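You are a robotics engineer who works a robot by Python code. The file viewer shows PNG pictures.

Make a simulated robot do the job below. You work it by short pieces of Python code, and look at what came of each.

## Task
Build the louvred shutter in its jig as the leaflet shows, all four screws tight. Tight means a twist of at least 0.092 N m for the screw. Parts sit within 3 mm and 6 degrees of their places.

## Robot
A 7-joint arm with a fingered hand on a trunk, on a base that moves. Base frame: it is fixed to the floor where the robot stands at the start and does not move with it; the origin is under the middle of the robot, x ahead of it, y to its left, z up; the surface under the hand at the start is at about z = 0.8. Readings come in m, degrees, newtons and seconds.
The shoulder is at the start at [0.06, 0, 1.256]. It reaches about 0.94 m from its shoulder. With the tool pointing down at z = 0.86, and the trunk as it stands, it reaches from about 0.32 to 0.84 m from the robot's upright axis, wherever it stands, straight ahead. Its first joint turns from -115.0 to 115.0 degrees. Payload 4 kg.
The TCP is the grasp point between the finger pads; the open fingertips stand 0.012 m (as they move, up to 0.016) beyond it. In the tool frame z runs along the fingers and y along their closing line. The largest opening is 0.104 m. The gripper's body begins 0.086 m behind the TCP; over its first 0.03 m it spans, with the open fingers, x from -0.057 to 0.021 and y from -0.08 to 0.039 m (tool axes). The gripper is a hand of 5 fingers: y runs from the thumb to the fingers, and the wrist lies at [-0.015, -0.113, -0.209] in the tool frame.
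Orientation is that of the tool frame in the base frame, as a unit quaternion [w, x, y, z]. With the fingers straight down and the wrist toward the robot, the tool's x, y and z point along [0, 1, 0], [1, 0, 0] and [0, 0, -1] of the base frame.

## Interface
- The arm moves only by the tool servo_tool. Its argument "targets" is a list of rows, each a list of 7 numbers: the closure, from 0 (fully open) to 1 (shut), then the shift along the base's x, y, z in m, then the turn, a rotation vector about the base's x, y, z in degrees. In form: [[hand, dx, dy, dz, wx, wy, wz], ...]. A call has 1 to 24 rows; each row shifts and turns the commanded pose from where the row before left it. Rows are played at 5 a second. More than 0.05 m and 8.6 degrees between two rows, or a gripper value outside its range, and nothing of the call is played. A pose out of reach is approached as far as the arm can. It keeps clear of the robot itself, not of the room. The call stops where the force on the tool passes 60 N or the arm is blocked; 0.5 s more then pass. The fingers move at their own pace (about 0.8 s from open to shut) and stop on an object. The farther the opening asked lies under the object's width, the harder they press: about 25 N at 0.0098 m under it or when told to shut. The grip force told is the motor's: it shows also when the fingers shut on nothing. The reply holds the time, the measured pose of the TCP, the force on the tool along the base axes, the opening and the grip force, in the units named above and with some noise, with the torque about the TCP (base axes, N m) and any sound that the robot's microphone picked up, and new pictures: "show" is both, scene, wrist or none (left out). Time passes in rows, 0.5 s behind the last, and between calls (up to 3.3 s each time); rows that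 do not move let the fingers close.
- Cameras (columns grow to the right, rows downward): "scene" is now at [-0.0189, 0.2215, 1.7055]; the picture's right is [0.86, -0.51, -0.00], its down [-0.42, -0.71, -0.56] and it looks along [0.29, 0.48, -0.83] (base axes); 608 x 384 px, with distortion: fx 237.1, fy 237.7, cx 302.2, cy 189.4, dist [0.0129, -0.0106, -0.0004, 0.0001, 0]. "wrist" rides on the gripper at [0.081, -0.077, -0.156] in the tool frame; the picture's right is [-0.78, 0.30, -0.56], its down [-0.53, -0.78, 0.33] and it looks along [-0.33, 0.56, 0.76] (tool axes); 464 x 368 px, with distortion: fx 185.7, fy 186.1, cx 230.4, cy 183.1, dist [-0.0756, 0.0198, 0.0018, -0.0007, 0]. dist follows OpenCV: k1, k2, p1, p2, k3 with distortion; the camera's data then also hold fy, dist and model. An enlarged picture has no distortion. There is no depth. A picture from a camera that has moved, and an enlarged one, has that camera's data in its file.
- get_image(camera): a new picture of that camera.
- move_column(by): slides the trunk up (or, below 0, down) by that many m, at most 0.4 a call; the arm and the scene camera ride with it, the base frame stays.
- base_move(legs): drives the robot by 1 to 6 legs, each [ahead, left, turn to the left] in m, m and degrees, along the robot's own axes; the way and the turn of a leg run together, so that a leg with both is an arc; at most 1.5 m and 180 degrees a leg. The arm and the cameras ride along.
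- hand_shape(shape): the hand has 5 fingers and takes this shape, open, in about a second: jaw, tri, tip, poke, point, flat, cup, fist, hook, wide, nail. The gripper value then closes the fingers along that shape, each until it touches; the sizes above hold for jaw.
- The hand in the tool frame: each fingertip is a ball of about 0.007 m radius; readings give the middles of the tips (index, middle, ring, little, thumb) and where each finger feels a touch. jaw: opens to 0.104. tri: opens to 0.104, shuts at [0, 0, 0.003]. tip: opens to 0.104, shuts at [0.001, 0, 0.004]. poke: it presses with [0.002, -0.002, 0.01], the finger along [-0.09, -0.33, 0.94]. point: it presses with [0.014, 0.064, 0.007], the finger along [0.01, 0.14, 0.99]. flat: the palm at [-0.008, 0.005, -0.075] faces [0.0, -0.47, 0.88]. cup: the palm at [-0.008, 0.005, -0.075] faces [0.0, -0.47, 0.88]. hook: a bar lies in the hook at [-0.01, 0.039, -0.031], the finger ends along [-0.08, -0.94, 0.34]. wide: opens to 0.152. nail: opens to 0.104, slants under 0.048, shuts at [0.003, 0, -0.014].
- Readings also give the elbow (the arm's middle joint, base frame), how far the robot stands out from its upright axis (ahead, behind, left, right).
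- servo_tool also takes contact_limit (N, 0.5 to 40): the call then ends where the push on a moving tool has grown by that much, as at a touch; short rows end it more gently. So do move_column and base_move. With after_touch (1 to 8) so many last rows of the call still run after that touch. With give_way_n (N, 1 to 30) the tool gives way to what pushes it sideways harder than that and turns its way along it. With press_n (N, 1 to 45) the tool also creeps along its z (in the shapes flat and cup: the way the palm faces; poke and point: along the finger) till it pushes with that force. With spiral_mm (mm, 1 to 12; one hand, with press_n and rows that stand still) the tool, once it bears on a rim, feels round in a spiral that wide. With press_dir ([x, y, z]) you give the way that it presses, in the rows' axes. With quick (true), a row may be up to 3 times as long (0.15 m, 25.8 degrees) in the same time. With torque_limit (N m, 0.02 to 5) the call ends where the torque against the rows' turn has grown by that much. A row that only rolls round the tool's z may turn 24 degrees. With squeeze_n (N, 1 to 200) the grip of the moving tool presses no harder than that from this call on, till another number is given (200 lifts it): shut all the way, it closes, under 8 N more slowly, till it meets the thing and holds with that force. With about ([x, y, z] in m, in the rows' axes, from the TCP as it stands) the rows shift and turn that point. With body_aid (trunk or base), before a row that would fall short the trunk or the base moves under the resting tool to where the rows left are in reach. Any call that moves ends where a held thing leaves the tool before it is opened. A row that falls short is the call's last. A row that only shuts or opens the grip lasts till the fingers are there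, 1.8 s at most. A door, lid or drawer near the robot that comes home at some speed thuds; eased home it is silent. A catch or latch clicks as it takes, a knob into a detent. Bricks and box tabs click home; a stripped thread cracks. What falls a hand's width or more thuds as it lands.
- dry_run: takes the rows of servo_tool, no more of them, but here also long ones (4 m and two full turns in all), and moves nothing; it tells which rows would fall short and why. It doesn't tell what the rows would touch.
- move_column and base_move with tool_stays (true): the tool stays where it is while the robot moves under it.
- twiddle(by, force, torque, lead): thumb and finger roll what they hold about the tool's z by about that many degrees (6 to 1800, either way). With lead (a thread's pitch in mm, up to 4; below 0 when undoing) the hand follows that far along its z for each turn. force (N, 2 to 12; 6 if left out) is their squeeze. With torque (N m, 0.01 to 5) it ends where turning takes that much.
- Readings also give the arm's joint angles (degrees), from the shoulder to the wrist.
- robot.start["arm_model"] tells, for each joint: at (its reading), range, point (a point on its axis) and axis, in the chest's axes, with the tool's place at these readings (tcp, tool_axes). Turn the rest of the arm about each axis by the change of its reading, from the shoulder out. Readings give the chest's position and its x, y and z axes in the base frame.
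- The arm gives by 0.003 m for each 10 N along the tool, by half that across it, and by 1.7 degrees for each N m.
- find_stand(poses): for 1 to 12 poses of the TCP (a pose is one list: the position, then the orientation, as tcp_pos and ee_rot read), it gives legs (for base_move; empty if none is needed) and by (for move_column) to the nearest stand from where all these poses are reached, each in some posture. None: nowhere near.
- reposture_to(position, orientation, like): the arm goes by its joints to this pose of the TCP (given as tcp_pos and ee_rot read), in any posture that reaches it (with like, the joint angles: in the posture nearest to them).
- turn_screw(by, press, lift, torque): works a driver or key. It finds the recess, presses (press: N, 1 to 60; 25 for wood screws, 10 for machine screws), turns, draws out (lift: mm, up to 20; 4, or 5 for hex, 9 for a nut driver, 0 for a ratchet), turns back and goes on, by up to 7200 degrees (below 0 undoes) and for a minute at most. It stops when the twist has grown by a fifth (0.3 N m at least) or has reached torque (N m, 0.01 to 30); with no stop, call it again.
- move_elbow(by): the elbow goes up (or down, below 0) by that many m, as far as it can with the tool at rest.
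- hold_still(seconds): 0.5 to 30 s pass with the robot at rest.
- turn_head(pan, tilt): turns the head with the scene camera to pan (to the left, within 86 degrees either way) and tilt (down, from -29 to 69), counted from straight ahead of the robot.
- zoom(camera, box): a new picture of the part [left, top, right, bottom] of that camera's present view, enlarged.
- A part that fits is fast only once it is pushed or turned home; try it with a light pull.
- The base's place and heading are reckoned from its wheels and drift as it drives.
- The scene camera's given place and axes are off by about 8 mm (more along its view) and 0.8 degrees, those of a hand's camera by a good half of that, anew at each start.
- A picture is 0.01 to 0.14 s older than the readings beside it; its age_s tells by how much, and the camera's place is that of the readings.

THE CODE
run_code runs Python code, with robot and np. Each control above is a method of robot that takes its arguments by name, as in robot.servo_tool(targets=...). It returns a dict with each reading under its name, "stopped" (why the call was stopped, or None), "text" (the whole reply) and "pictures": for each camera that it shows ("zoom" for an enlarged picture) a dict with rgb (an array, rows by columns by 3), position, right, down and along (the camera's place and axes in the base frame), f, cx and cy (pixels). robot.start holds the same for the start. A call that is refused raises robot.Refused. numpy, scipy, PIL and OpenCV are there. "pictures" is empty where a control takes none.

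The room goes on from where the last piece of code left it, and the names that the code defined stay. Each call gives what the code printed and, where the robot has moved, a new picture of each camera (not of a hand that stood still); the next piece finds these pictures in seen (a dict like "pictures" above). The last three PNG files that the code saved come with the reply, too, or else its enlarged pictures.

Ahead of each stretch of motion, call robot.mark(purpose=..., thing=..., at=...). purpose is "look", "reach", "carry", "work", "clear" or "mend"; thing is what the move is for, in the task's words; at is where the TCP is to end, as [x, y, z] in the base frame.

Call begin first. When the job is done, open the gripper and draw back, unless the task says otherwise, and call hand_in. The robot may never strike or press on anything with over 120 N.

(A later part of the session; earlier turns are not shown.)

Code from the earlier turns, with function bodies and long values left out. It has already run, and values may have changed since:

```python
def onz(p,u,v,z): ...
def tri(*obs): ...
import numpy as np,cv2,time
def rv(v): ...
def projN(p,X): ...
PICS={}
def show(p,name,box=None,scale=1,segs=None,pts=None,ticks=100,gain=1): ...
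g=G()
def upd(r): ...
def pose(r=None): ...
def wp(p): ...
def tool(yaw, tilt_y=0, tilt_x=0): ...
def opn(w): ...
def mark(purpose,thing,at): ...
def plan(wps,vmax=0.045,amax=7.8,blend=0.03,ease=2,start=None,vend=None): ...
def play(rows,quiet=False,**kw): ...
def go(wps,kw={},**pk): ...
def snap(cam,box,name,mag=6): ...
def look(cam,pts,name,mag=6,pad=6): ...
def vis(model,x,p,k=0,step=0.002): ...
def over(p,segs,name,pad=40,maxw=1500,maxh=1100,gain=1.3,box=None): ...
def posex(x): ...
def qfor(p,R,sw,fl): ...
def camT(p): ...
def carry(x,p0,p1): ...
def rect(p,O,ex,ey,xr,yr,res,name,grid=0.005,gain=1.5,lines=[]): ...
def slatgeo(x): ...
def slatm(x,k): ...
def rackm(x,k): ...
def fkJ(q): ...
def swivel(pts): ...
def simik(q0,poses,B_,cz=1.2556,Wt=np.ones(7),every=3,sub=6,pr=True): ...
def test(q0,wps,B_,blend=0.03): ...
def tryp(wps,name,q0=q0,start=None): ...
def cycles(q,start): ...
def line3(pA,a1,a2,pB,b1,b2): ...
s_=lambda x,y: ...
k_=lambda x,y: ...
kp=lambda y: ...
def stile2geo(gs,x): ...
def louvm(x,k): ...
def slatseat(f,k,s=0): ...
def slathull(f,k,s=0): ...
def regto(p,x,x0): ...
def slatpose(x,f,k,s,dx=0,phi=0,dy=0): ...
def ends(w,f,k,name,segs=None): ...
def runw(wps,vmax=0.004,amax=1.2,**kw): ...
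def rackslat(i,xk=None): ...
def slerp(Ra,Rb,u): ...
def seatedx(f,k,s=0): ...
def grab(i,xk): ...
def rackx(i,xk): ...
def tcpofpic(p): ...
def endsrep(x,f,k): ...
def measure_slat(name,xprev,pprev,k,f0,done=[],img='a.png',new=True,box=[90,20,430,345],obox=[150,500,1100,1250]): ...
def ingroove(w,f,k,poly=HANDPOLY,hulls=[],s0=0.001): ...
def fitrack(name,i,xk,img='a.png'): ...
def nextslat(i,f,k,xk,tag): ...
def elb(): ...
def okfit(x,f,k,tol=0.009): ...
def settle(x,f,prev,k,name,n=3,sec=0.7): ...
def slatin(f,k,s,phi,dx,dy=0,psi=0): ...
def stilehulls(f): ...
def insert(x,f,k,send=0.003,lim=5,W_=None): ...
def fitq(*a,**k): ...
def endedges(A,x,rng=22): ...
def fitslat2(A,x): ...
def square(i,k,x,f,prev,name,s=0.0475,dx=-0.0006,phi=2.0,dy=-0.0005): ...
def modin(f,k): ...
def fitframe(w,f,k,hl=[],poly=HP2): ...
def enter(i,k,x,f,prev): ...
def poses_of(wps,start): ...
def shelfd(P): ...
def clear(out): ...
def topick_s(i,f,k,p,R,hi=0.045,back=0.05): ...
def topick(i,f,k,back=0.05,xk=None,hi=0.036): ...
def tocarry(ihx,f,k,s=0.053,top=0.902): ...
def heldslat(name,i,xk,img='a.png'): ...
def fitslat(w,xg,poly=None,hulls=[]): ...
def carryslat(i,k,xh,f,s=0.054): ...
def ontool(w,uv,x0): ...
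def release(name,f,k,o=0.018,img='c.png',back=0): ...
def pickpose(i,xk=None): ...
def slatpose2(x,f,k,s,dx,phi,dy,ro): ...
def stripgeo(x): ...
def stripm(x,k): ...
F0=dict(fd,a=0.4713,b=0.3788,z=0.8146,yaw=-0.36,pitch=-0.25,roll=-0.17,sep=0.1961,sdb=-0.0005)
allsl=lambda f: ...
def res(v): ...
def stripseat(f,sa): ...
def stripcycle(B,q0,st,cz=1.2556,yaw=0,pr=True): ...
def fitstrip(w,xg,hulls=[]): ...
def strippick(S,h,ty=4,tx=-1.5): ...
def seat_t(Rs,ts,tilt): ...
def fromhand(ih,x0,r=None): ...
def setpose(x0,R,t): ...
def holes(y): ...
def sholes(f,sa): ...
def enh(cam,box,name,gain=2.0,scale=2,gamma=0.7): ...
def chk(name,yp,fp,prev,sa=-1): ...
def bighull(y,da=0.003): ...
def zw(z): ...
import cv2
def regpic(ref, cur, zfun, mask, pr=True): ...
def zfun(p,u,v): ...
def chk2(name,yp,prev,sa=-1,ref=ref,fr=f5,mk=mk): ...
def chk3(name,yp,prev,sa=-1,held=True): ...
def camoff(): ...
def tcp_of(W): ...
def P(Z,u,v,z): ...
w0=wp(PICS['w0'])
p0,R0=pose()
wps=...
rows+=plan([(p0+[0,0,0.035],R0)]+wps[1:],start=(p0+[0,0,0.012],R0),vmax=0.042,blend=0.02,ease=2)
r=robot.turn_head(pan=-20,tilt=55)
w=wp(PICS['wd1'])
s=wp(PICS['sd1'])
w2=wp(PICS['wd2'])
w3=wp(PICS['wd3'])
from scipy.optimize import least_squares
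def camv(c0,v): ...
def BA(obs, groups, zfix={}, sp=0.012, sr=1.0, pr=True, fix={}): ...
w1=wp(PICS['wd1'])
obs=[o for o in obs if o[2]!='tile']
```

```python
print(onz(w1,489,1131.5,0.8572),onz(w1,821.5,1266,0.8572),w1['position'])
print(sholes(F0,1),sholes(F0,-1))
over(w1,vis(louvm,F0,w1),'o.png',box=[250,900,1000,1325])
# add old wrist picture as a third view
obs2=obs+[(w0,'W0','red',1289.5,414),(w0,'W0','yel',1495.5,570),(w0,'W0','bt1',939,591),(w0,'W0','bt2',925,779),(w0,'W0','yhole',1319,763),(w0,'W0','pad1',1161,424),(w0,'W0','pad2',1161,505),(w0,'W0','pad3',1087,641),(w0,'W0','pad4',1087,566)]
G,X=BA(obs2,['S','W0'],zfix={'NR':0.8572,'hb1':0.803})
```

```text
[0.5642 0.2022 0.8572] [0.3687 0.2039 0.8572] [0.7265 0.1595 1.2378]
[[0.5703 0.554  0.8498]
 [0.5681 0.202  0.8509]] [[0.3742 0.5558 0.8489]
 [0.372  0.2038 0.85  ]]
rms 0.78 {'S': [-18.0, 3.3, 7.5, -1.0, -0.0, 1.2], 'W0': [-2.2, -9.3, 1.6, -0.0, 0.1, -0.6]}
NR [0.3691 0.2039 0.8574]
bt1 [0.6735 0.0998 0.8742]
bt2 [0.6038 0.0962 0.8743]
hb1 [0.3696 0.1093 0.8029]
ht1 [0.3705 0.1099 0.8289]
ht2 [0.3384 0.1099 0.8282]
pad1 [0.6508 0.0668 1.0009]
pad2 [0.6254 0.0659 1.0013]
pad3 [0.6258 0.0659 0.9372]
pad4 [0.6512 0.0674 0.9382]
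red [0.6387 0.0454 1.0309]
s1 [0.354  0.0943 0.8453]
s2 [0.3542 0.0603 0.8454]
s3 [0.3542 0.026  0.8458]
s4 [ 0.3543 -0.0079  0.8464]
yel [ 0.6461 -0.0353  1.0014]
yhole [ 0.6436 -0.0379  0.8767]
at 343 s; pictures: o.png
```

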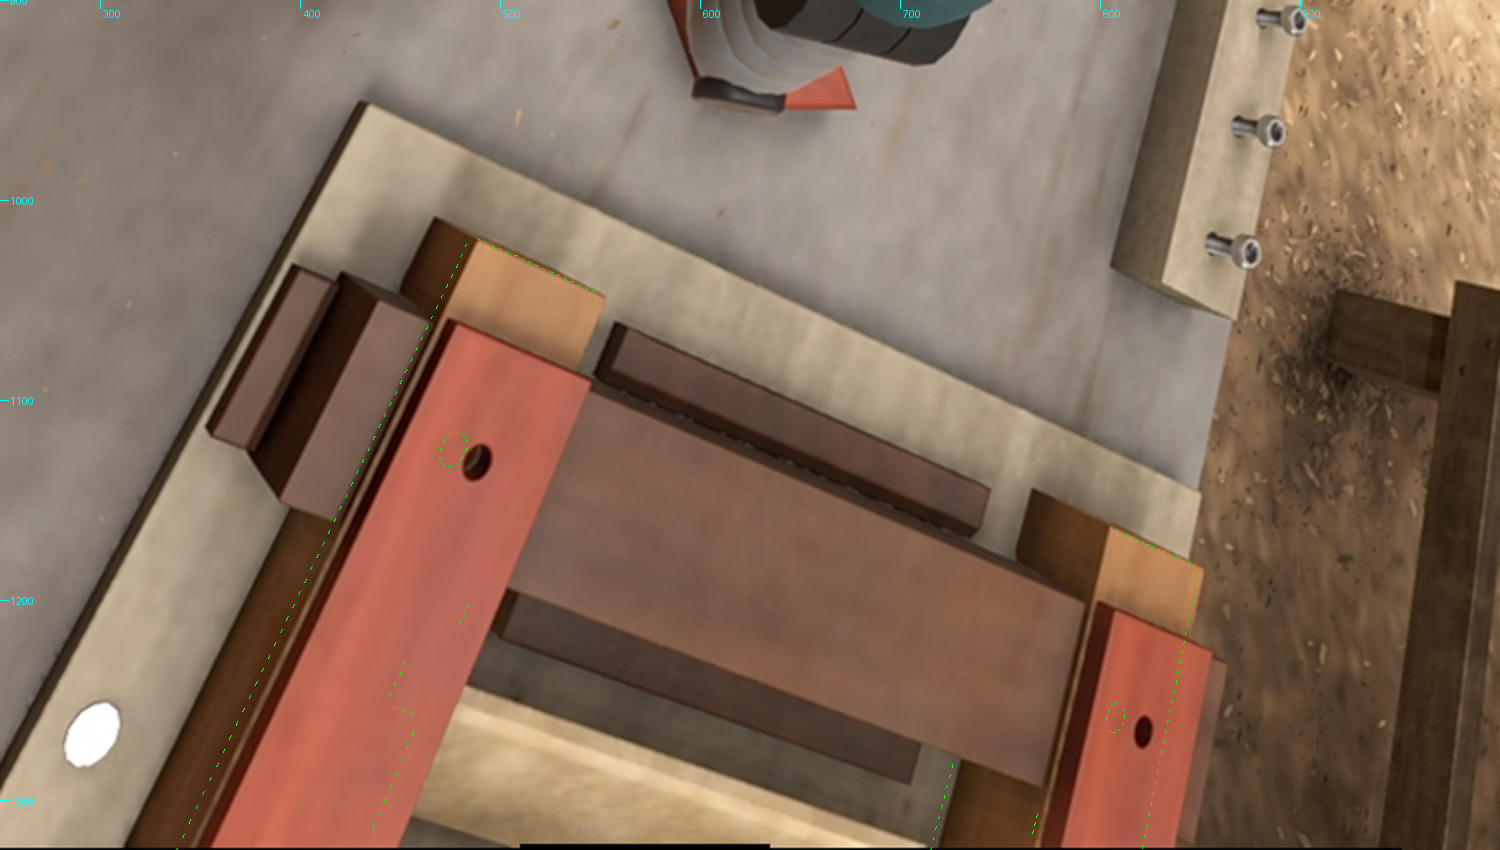

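```python
sC=camv(s,G['S']);w0C=camv(w0,G['W0'])
def rays(p,uv):
    d=(uv[:,0:1]-p['cx'])/p['f']*np.array(p['right'])+(uv[:,1:2]-p['cy'])/p['f']*np.array(p['down'])+np.array(p['along'])
    return d/np.linalg.norm(d,axis=1,keepdims=True)
def redcontour(p,seed,box,step=4):
    im=cv2.GaussianBlur(p['rgb'].astype(np.float32),(0,0),0.8)
    q=im[...,0]/(im.sum(2)+1)
    m=(q>0.56).astype(np.uint8);mm=np.zeros_like(m);mm[box[1]:box[3],box[0]:box[2]]=1;m*=mm
    n,lab=cv2.connectedComponents(m);m=(lab==lab[seed[1],seed[0]]).astype(np.uint8)
    cs,_=cv2.findContours(m,cv2.RETR_EXTERNAL,cv2.CHAIN_APPROX_NONE);c=max(cs,key=len)[:,0].astype(float)
    return c[::step]
def rbox_pts(x):
    R,t=posex(x);h=np.array([x['wa']/2-x['r'],x['wb']/2-x['r']])
    return np.array([t+R@[sx*h[0],sy*h[1],z] for sx in(-1,1) for sy in(-1,1) for z in(-x['r'],-x['H']+x['r'])])
def sil_res(x,p,uv):
    R,t=posex(x);o=R.T@(np.array(p['position'])-t);D=rays(p,uv)@R
    lo=np.array([-x['wa']/2+x['r'],-x['wb']/2+x['r'],-x['H']+x['r']]);hi=np.array([x['wa']/2-x['r'],x['wb']/2-x['r'],-x['r']])
    c=(lo+hi)/2;t0=(c-o)@D.T
    ts_=t0[:,None]+np.linspace(-0.07,0.07,281)[None]
    Pp=o+ts_[...,None]*D[:,None,:]
    q=np.maximum(lo-Pp,Pp-hi);sd=np.linalg.norm(np.maximum(q,0),axis=2)+np.minimum(q.max(2),0)
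    k=sd.argmin(1);return (sd[np.arange(len(D)),k]-x['r'])*p['f']/ts_[np.arange(len(D)),k]
def fitsil(x,free,data,extra=None):
    def mk_(v): y=dict(x);y.update(zip(free,v));return y
    def f(v):
        y=mk_(v);e=[sil_res(y,p,uv)+0.5 for p,uv in data]
        if extra: e.append(extra(y))
        return np.concatenate(e)
    sc=[0.3 if k in('yaw','pitch','roll') else 0.001 for k in free]
    s_=least_squares(f,[x[k] for k in free],loss='cauchy',f_scale=0.7,x_scale=sc,diff_step=None)
    y=mk_(s_.x);print('med',np.median(abs(s_.fun)).round(2),{k:round(float(y[k]),4) for k in free});return y
D0=dict(a=0.6387,b=0.0454,z=1.031,yaw=3,pitch=0,roll=0,wa=0.044,wb=0.042,H=0.108,r=0.005)
data=[(w2,redcontour(w2,(200,300),[0,0,480,550])),(sC,redcontour(sC,(250,140),[170,50,300,208],2)),(w0C,redcontour(w0C,(1220,560),[1050,300,1400,700],5))]
cr=lambda y:np.concatenate([3*(projN(w2,np.array([[y['a'],y['b'],y['z']]]))[0]-[324.5,296]),3*(projN(sC,np.array([[y['a'],y['b'],y['z']]]))[0]-[256,84])])
D1=fitsil(D0,['a','b','z','yaw','pitch','roll','wa','wb','H','r'],data,cr)
print('red hole',onz(sC,192,231,0.875),onz(w0C,1099,716,0.875))
print('bar end',tri((sC,226,223),(w0C,1131,746)))
```

```text
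med 0.56 {'a': 0.639, 'b': 0.0457, 'z': 1.0314, 'yaw': 2.7076, 'pitch': -0.2165, 'roll': -0.2066, 'wa': 0.041, 'wb': 0.0414, 'H': 0.1087, 'r': 0.0061}
red hole [0.6403 0.0461 0.875 ] [0.6411 0.0455 0.875 ]
bar end (array([0.6109, 0.0447, 0.9127]), [np.float64(0.001040689371775511), np.float64(0.00104068937177552)])
at 343 s; pictures: none, as the robot has not moved
```

```python
RD=tool(-87.3,0,0)
pG=np.array([0.640,0.0457,0.98])-RD@np.array([-0.006,0,0]);print(pG)
g.grip=opn(0.06)
r=go([(pG+[0,0,0.062],RD,g.grip)],vmax=0.015)
snap('wrist',[150,140,290,290],'wd4',6);w4=wp(PICS['wd4'])
show(w4,'a.png',scale=1.0,gain=1.4)
print(r['fingertips'],tcp_of(w4))
```

```text
[0.646 0.046 0.98 ]
t 345.4 p [0.6464 0.0448 1.0416] y [ 0.045 -0.999  0.007] z [ 0.003 -0.007 -1.   ] F [ 0.4 -0.1 -0.7] M [ 0.    0.   -0.02] open 0.0593 grip 0.0 q [22.0, 75.9, -43.5, 39.8, 13.4, 47.9, 53.7] | stop: None | joints allow a turn about the tool's z of: [20.0, -100.0]
[[0.0057, 0.0372, 0.0039], [-0.0115, 0.037, 0.0034], [-0.0274, 0.038, 0.0013], [-0.0422, 0.0352, -0.0111], [0.0003, -0.0381, 0.0024]] [0.6477 0.0467 1.0418]
at 345 s; pictures: scene, wrist, a.png
```

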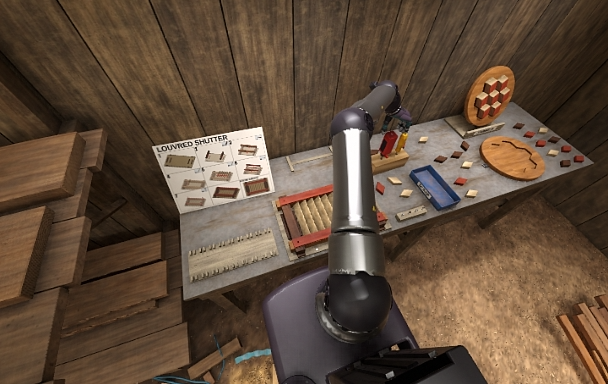

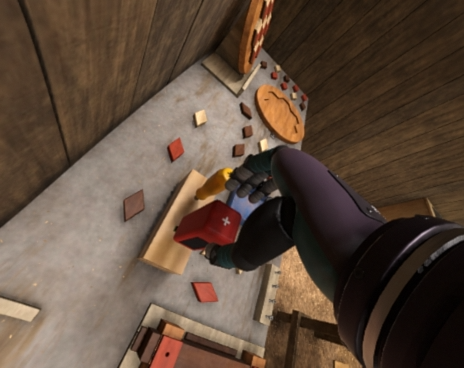

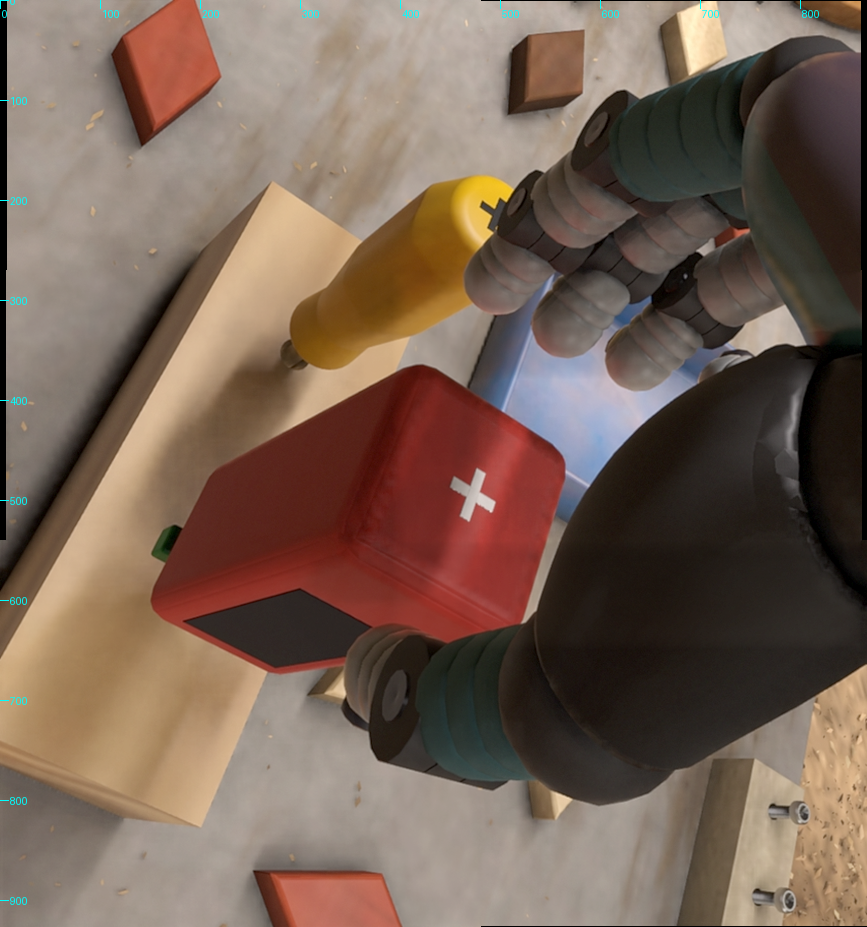

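```python
D2=fitsil(D1,['a','b','z'],[(w4,redcontour(w4,(350,470),[100,300,600,700]))],lambda y:3*(projN(w4,np.array([[y['a'],y['b'],y['z']]]))[0]-[472.5,495]))
print(onz(w4,472.5,495,1.0314))
pt=tcp_of(w4);R_=pose()[1]
print('in tool',R_.T@(np.array([D2['a'],D2['b'],D2['z']])-pt))
ft=np.array(r['fingertips']);print(projN(w4,pt+ft@R_.T).round())
```

```text
med 0.79 {'a': 0.6401, 'b': 0.0467, 'z': 1.0312}
[0.64   0.0468 1.0314]
in tool [-0.0076 -0.0004  0.0107]
[[497. 284.]
 [565. 329.]
 [632. 363.]
 [724. 396.]
 [386. 675.]]
at 345 s; pictures: none, as the robot has not moved
```

```python
d=g.Rw.T@np.array([-0.0008,0.0003,-0.06])
r=play([[g.grip,*(d/6),0,0,0]]*6,contact_limit=3)
snap('wrist',[150,140,290,290],'wd5',6);w5=wp(PICS['wd5'])
show(w5,'a.png',scale=1.0,gain=1.4)
```

```text
t 348.4 p [0.6458 0.0459 0.9816] y [ 0.045 -0.999  0.008] z [ 0.    -0.008 -1.   ] F [-0.5 -0.1  0.3] M [-0.03  0.01  0.01] open 0.0593 grip 0.1 q [22.4, 81.5, -43.2, 38.7, 13.5, 44.0, 56.5] | stop: None | joints allow a turn about the tool's z of: [20.0, -90.0]
at 348 s; pictures: scene, wrist, a.png
```

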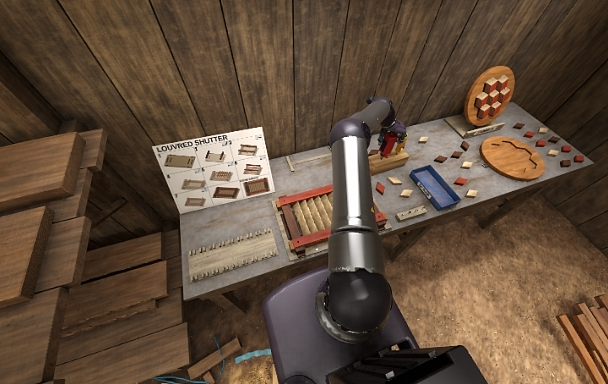

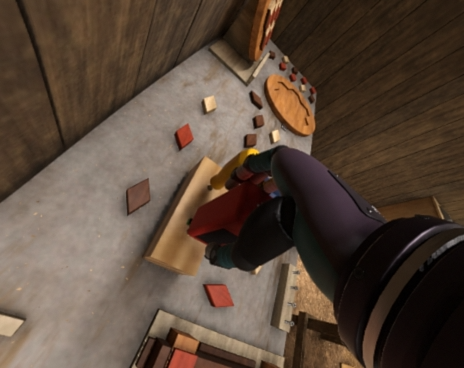

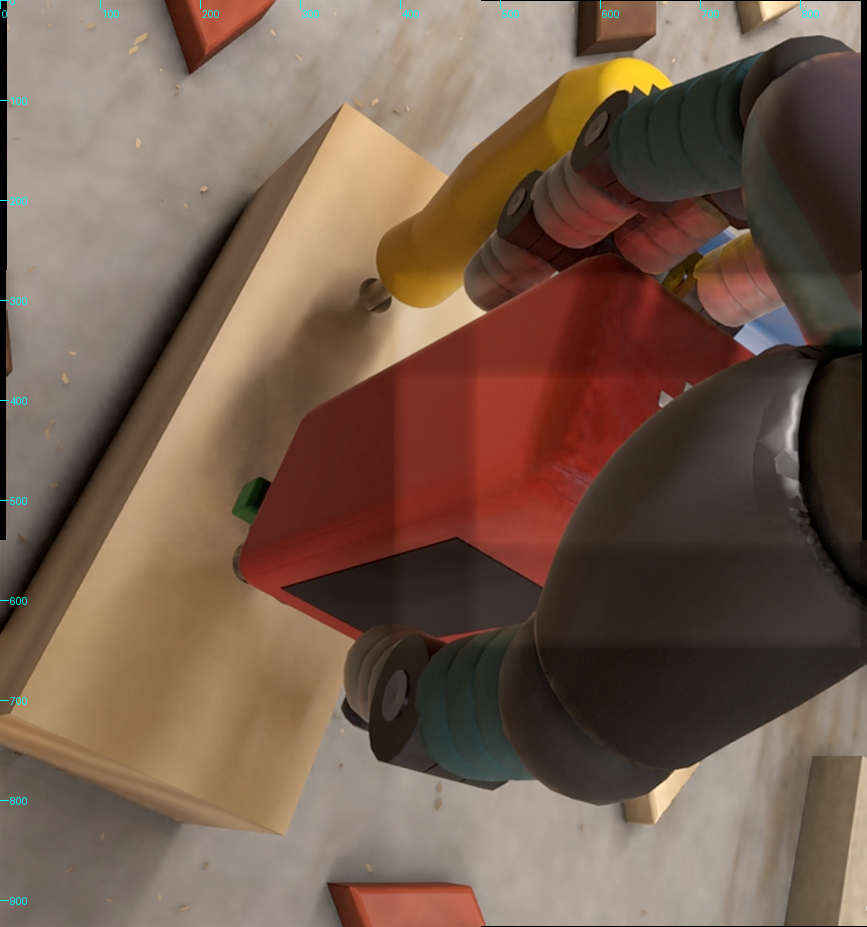

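```python
g.grip=1
r=play([[1,0,0,0,0,0,0]],squeeze_n=200)
print(r['fingertips'])
snap('wrist',[150,140,290,290],'wd6',6);w6=wp(PICS['wd6'])
show(w6,'a.png',scale=1.0,gain=1.4)
snap('scene',[370,110,420,175],'sd2',6);show(wp(PICS['sd2']),'b.png',scale=2.2,gain=1.2)
```

```text
t 350.3 p [0.646  0.0462 0.9814] y [ 0.045 -0.999  0.007] z [ 0.003 -0.007 -1.   ] F [-0.3  0.3  0.8] M [ 0.03  0.01 -0.01] open 0.0327 grip 24.9 q [22.4, 81.5, -43.2, 38.8, 13.5, 43.9, 56.5] | stop: None | mean force: [0.11, -0.12, 0.1] ; touch: [[0.0058, 0.0212, 0.0038], [-0.0105, 0.0189, 0.0035], [-0.0262, 0.0184, 0.0004], -, [0.0003, -0.022, 0.0032]] ; joints allow a turn about the tool's z of: [20.0, -90.0]
[[0.0058, 0.0248, 0.0033], [-0.0121, 0.0236, 0.004], [-0.0281, 0.0233, -0.0004], [-0.0428, 0.0205, -0.012], [0.0013, -0.0259, 0.0032]]
at 350 s; pictures: scene, wrist, a.png, b.png
```

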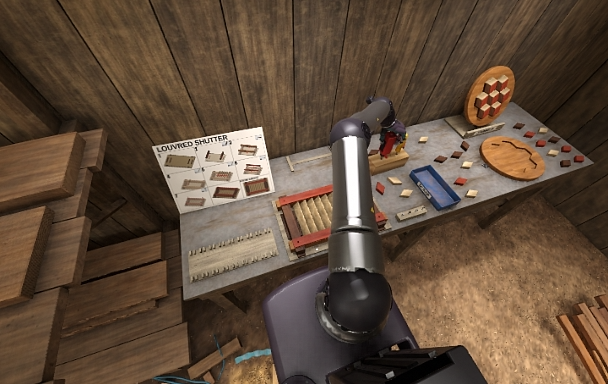

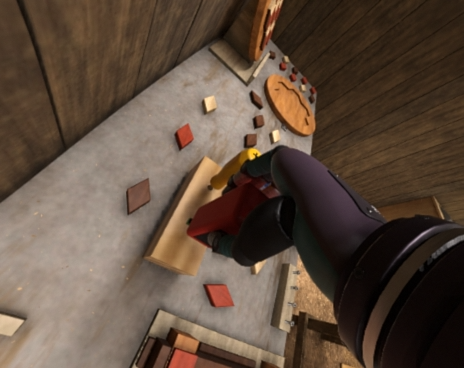

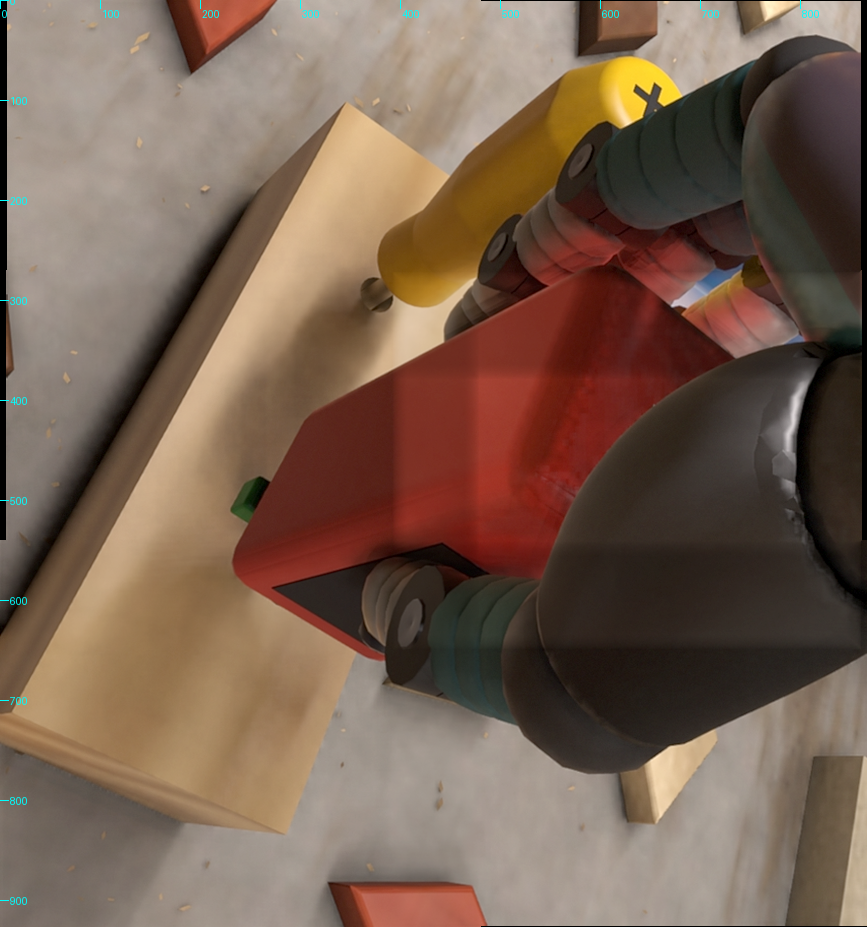

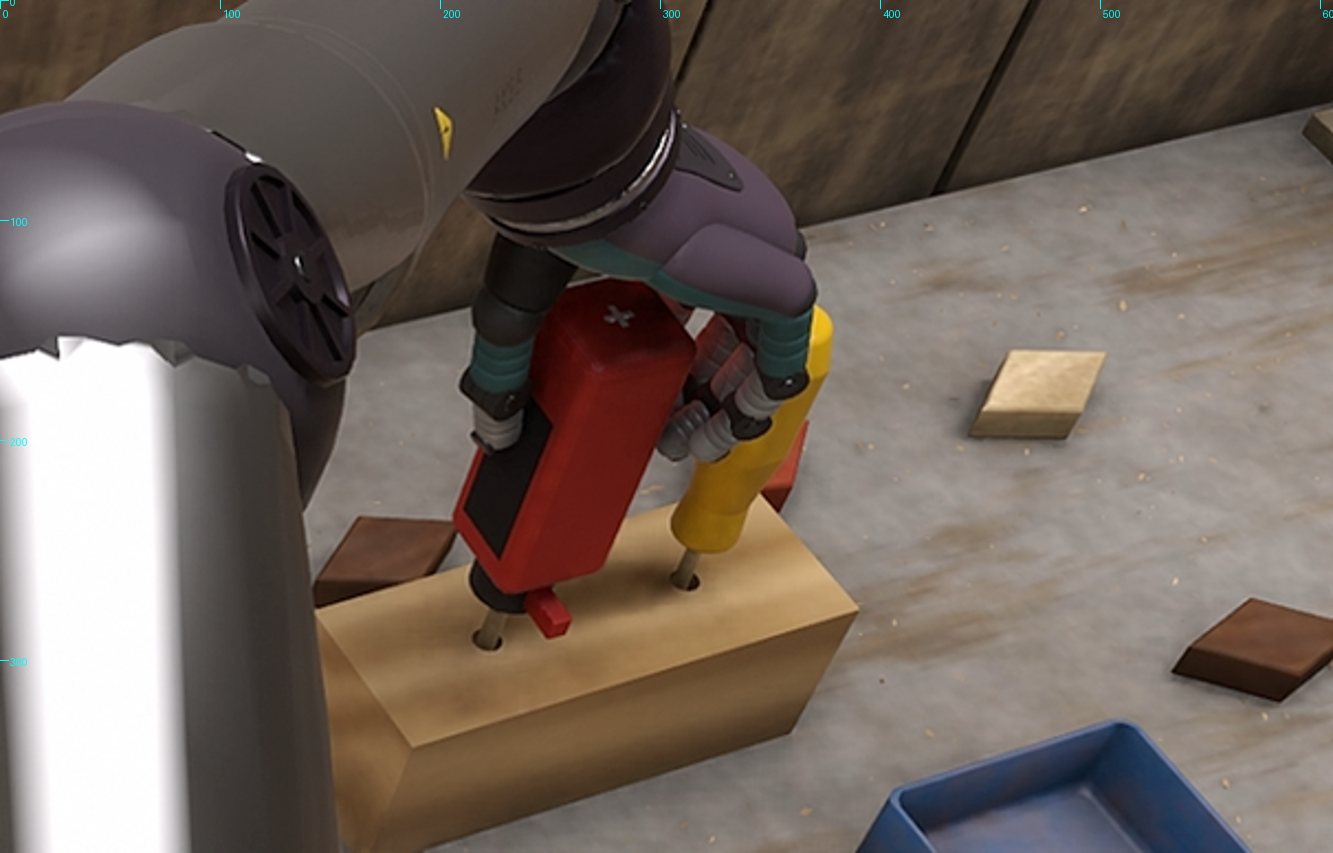

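```python
pGrab,RGrab=pose();PICS_grab='wd6'
mark('carry','electric screwdriver',[0.36,0.094,1.02])
rows=[[1,0,0,dz,0,0,0] for dz in (0.004,0.008,0.014,0.02,0.022,0.014,0.006)]
r=play(rows)
print(r['fingertips'])
snap('wrist',[150,140,290,290],'wd7',6);w7=wp(PICS['wd7'])
show(w7,'a.png',scale=1.0,gain=1.4)
snap('scene',[370,100,420,175],'sd3',6);show(wp(PICS['sd3']),'b.png',scale=2.2,gain=1.2)
```

```text
t 352.2 p [0.6451 0.0433 1.0699] y [ 0.044 -0.999  0.004] z [ 0.001 -0.004 -1.   ] F [ 0.5 -0.1 -3.1] M [-0.01 -0.02  0.01] open 0.0319 grip 24.6 q [22.2, 73.1, -43.0, 40.0, 12.5, 49.9, 52.5] | stop: None | touch: [[0.006, 0.0195, 0.0047], [-0.0111, 0.02, 0.0043], [-0.0258, 0.0191, 0.0016], -, [-0.0001, -0.0219, 0.0025]] ; joints allow a turn about the tool's z of: [20.0, -100.0]
[[0.0058, 0.0248, 0.0033], [-0.0121, 0.0236, 0.004], [-0.0269, 0.023, -0.0002], [-0.0432, 0.0197, -0.0125], [0.0013, -0.027, 0.0026]]
at 352 s; pictures: scene, wrist, a.png, b.png
```

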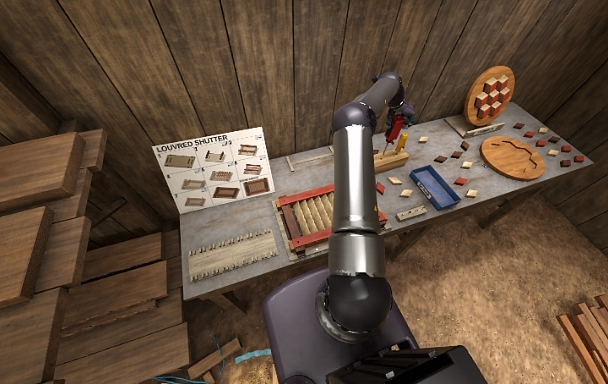

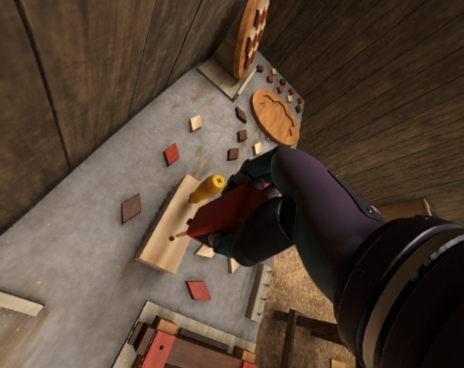

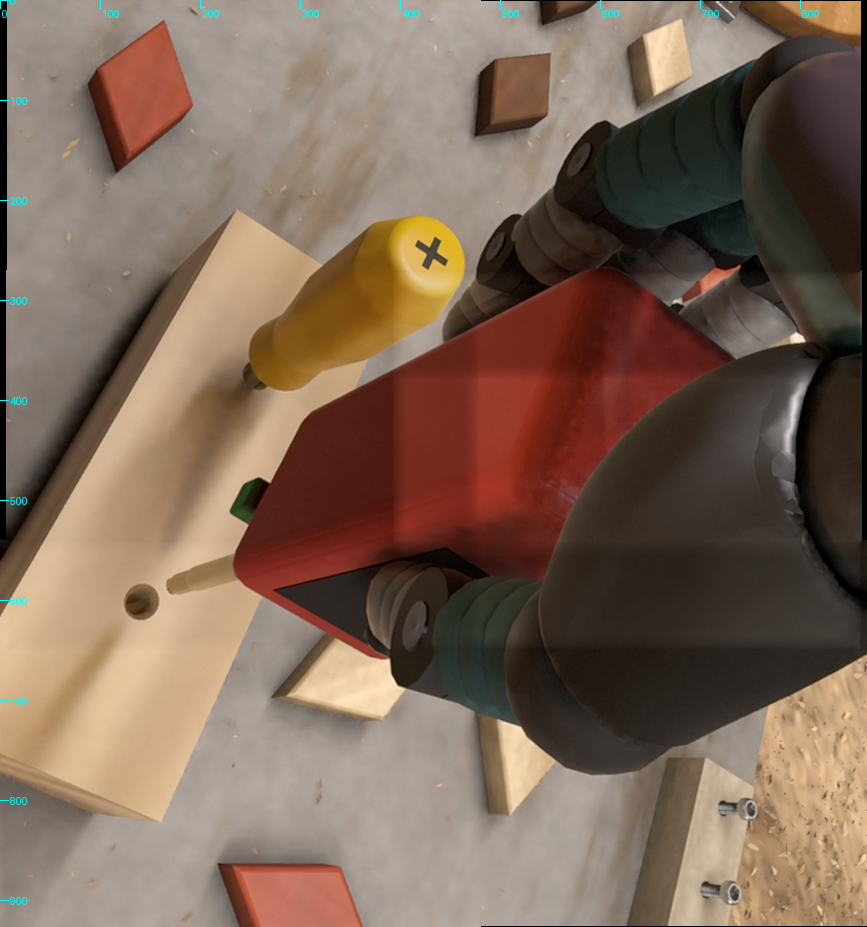

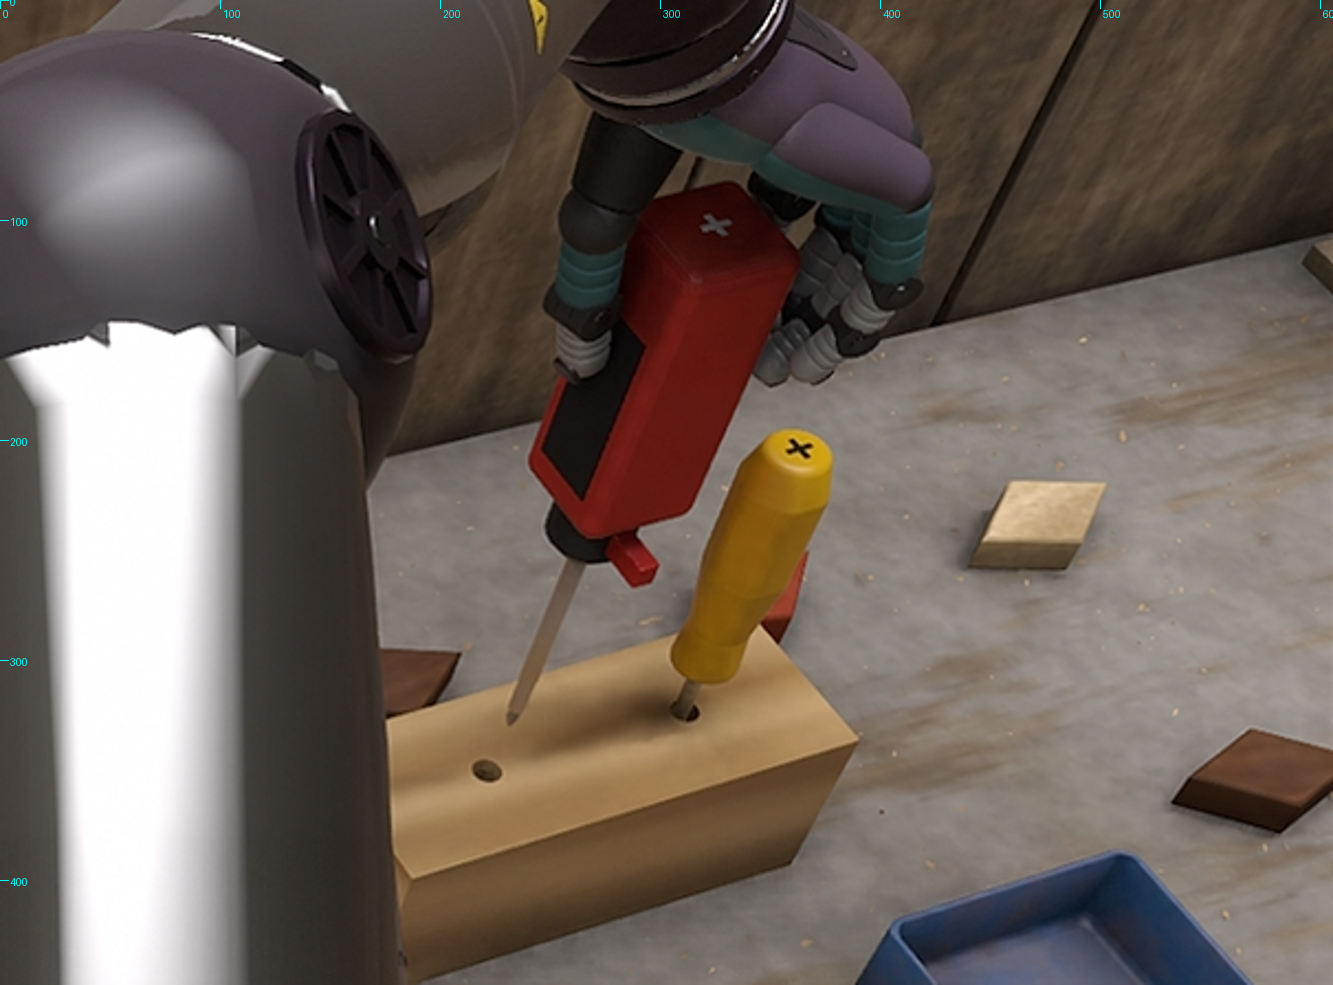

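```python
s3=wp(PICS['sd3'])
show(w7,'a.png',box=[100,520,300,680],scale=5,gain=1.2,ticks=20)
show(s3,'b.png',box=[190,220,320,370],scale=6,gain=1.2,ticks=20)
obs=[(s3,'S','tip',232.5,327.5),(w7,None,'tip',170,588),(s3,'S','hole',221,350),(w7,None,'hole',141.5,602),(s3,'S','yel',362.5,203.5),(w7,None,'yel',431,253),
(s3,'S','bt2',187,399),(w7,None,'bt2',161,821),(s3,'S','bt3',343,284),(w7,None,'bt3',237,211),(s3,'S','pad4',246.5,206),(w7,None,'pad4',274,591),(s3,'S','pad1',282.5,143),(w7,None,'pad1',447,548)]
G3,X3=BA(obs,['S'],zfix={'hole':0.875,'yel':1.0014,'bt2':0.875,'bt3':0.875})
s3C=camv(s3,G3['S'])
R_=pose()[1];pt=tcp_of(w7)
top=onz(s3C,325.5,101.5,1.0314+0.0885)
print('tip in tool',R_.T@(X3['tip']-pt),'pad4',R_.T@(X3['pad4']-pt),'pad1',R_.T@(X3['pad1']-pt),'top',R_.T@(top-pt))
```

```text
rms 0.94 {'S': [-19.0, 0.3, -9.7, -1.6, -0.2, 1.7]}
bt2 [0.6034 0.0967 0.8749]
bt3 [ 0.6794 -0.0894  0.8746]
hole [0.6403 0.0463 0.8753]
pad1 [0.6475 0.0645 1.0785]
pad4 [0.6514 0.0668 1.0209]
tip [0.6407 0.0451 0.901 ]
yel [ 0.6467 -0.0346  1.0017]
tip in tool [-0.0052 -0.0008  0.1693] pad4 [ 0.0066 -0.0215  0.0494] pad1 [ 0.0027 -0.0191 -0.0082] top [-0.0103 -0.0089 -0.0496]
at 352 s; pictures: a.png, b.png
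```

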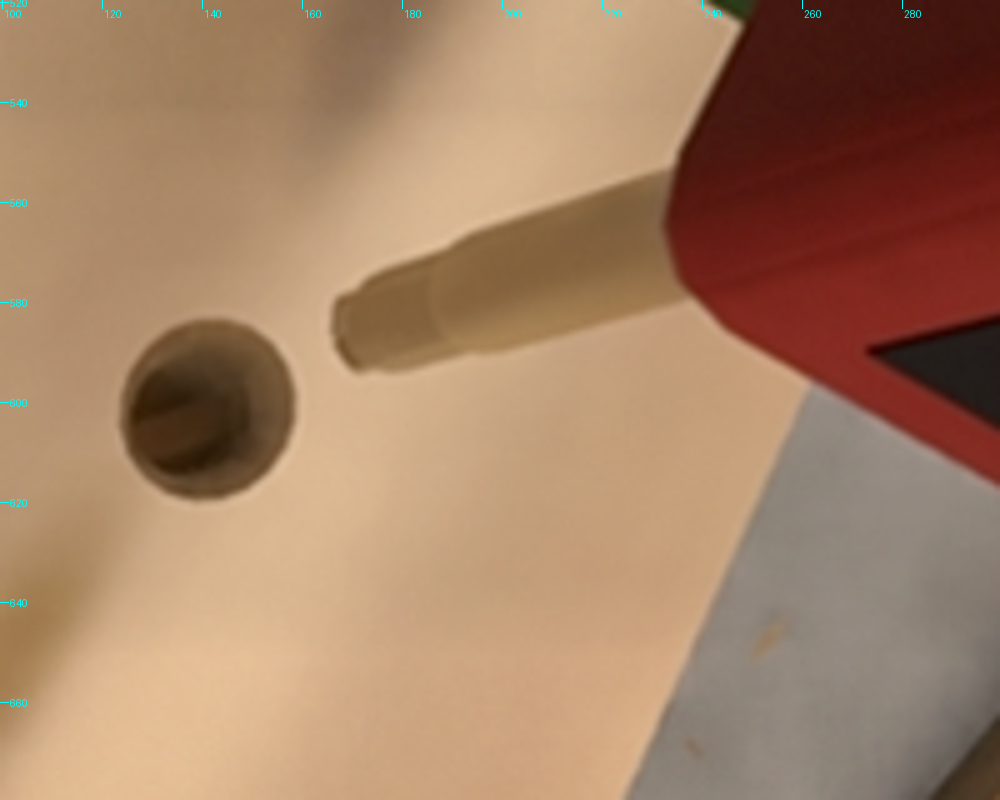

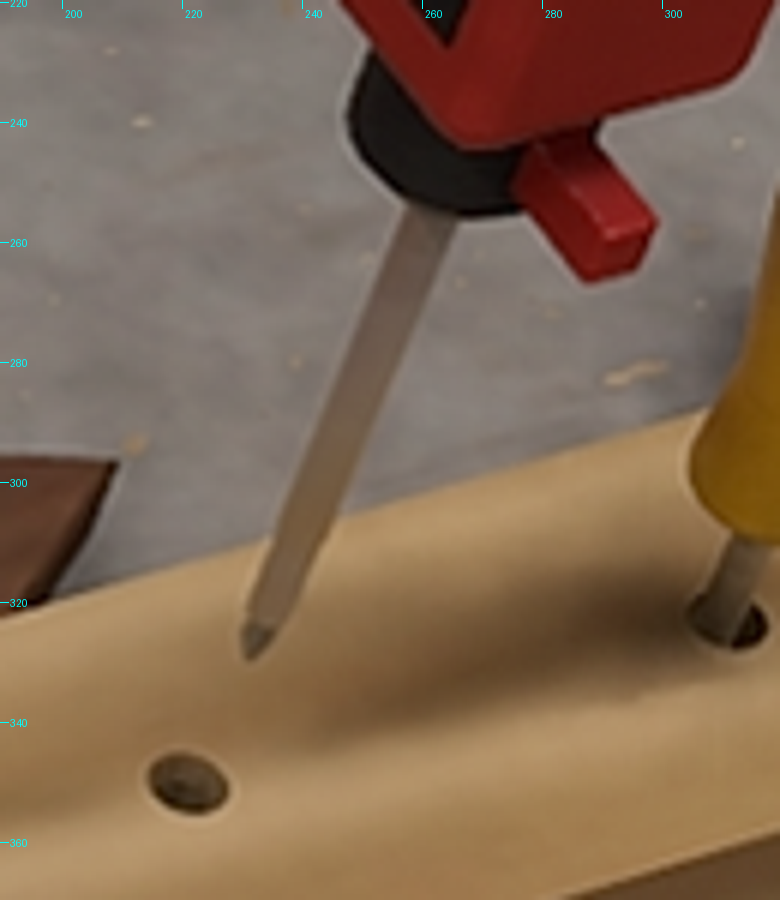

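```python
obs=[(s3,'S','tip',231,329.5),(w7,None,'tip',169,587),(s3,'S','hole',221,350),(w7,None,'hole',141,601.5),(s3,'S','yel',362.5,203.5),(w7,None,'yel',431,253),
(s3,'S','bt2',187,399),(w7,None,'bt2',161,821),(s3,'S','pad4',246.5,206),(w7,None,'pad4',274,591)]
G3,X3=BA(obs,['S'],zfix={'hole':0.875,'yel':1.0014,'bt2':0.875})
s3C=camv(s3,G3['S']);print(s3['position'])
TIP=R_.T@(X3['tip']-pt);print(TIP,'top',R_.T@(onz(s3C,325.5,101.5,1.0314+0.0885)-pt))
HOLE_blk=X3['hole']
SCR=[np.array([0.356,0.0943,0.8453]),np.array([0.356,0.0603,0.8453]),np.array([0.356,0.026,0.8456]),np.array([0.356,-0.008,0.846])]
def tcpfor(tip,R): return np.array(tip)-R@TIP
RD=tool(-87.3,0,0)
p0,R0=pose()
pT=tcpfor(SCR[0]+[0,0,0.015],RD)
wps=[(np.array([0.55,0.06,1.078]),RD),(pT+[0.03,-0.004,0.02],RD),(pT,RD)]
mark('reach','screw',pT-[0,0,0.01])
r=go(wps,vmax=0.04,blend=0.03)
def views(name,target,wsz=38,ssz=22):
    tipw=pose()[0]+pose()[1]@TIP
    look('wrist',np.array([tipw,target]),name+'w',6,pad=wsz//2)
    look('scene',np.array([tipw,target]),name+'s',6,pad=ssz)
    W,S=wp(PICS[name+'w']),wp(PICS[name+'s'])
    return W,S
W,S=views('k1',SCR[0])
print(W['rgb'].shape,S['rgb'].shape)
show(W,'a.png',scale=3,gain=1.2,ticks=20);show(S,'b.png',scale=3,gain=1.2,ticks=20)
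```

```text
rms 0.17 {'S': [-2.7, 1.5, 7.9, -0.9, 0.4, 0.8]}
bt2 [0.6035 0.0968 0.875 ]
hole [0.6403 0.0461 0.8751]
pad4 [0.6519 0.0672 1.0225]
tip [0.6404 0.0443 0.8984]
yel [ 0.6464 -0.0351  1.0013]
[0.0444 0.6663 1.7097]
[-0.0054 -0.0001  0.172 ] top [-0.0074 -0.0049 -0.0495]
t 354.6 p [0.3601 0.0962 1.0338] y [ 0.045 -0.999  0.001] z [-0.002 -0.002 -1.   ] F [-0.1 -0.  -3. ] M [ 0.01 -0.06 -0.02] open 0.032 grip 25.1 q [24.0, 45.0, -36.7, 106.9, 9.7, 5.1, 32.9] | stop: None | touch: [[0.0066, 0.0197, 0.0051], [-0.0106, 0.0205, 0.0033], [-0.0258, 0.019, 0.0012], -, [-0.0001, -0.0217, 0.0031]] ; joints allow a turn about the tool's z of: [170.0, -230.0]
(387, 480, 3) (382, 605, 3)
at 355 s; pictures: scene, wrist, a.png, b.png
```

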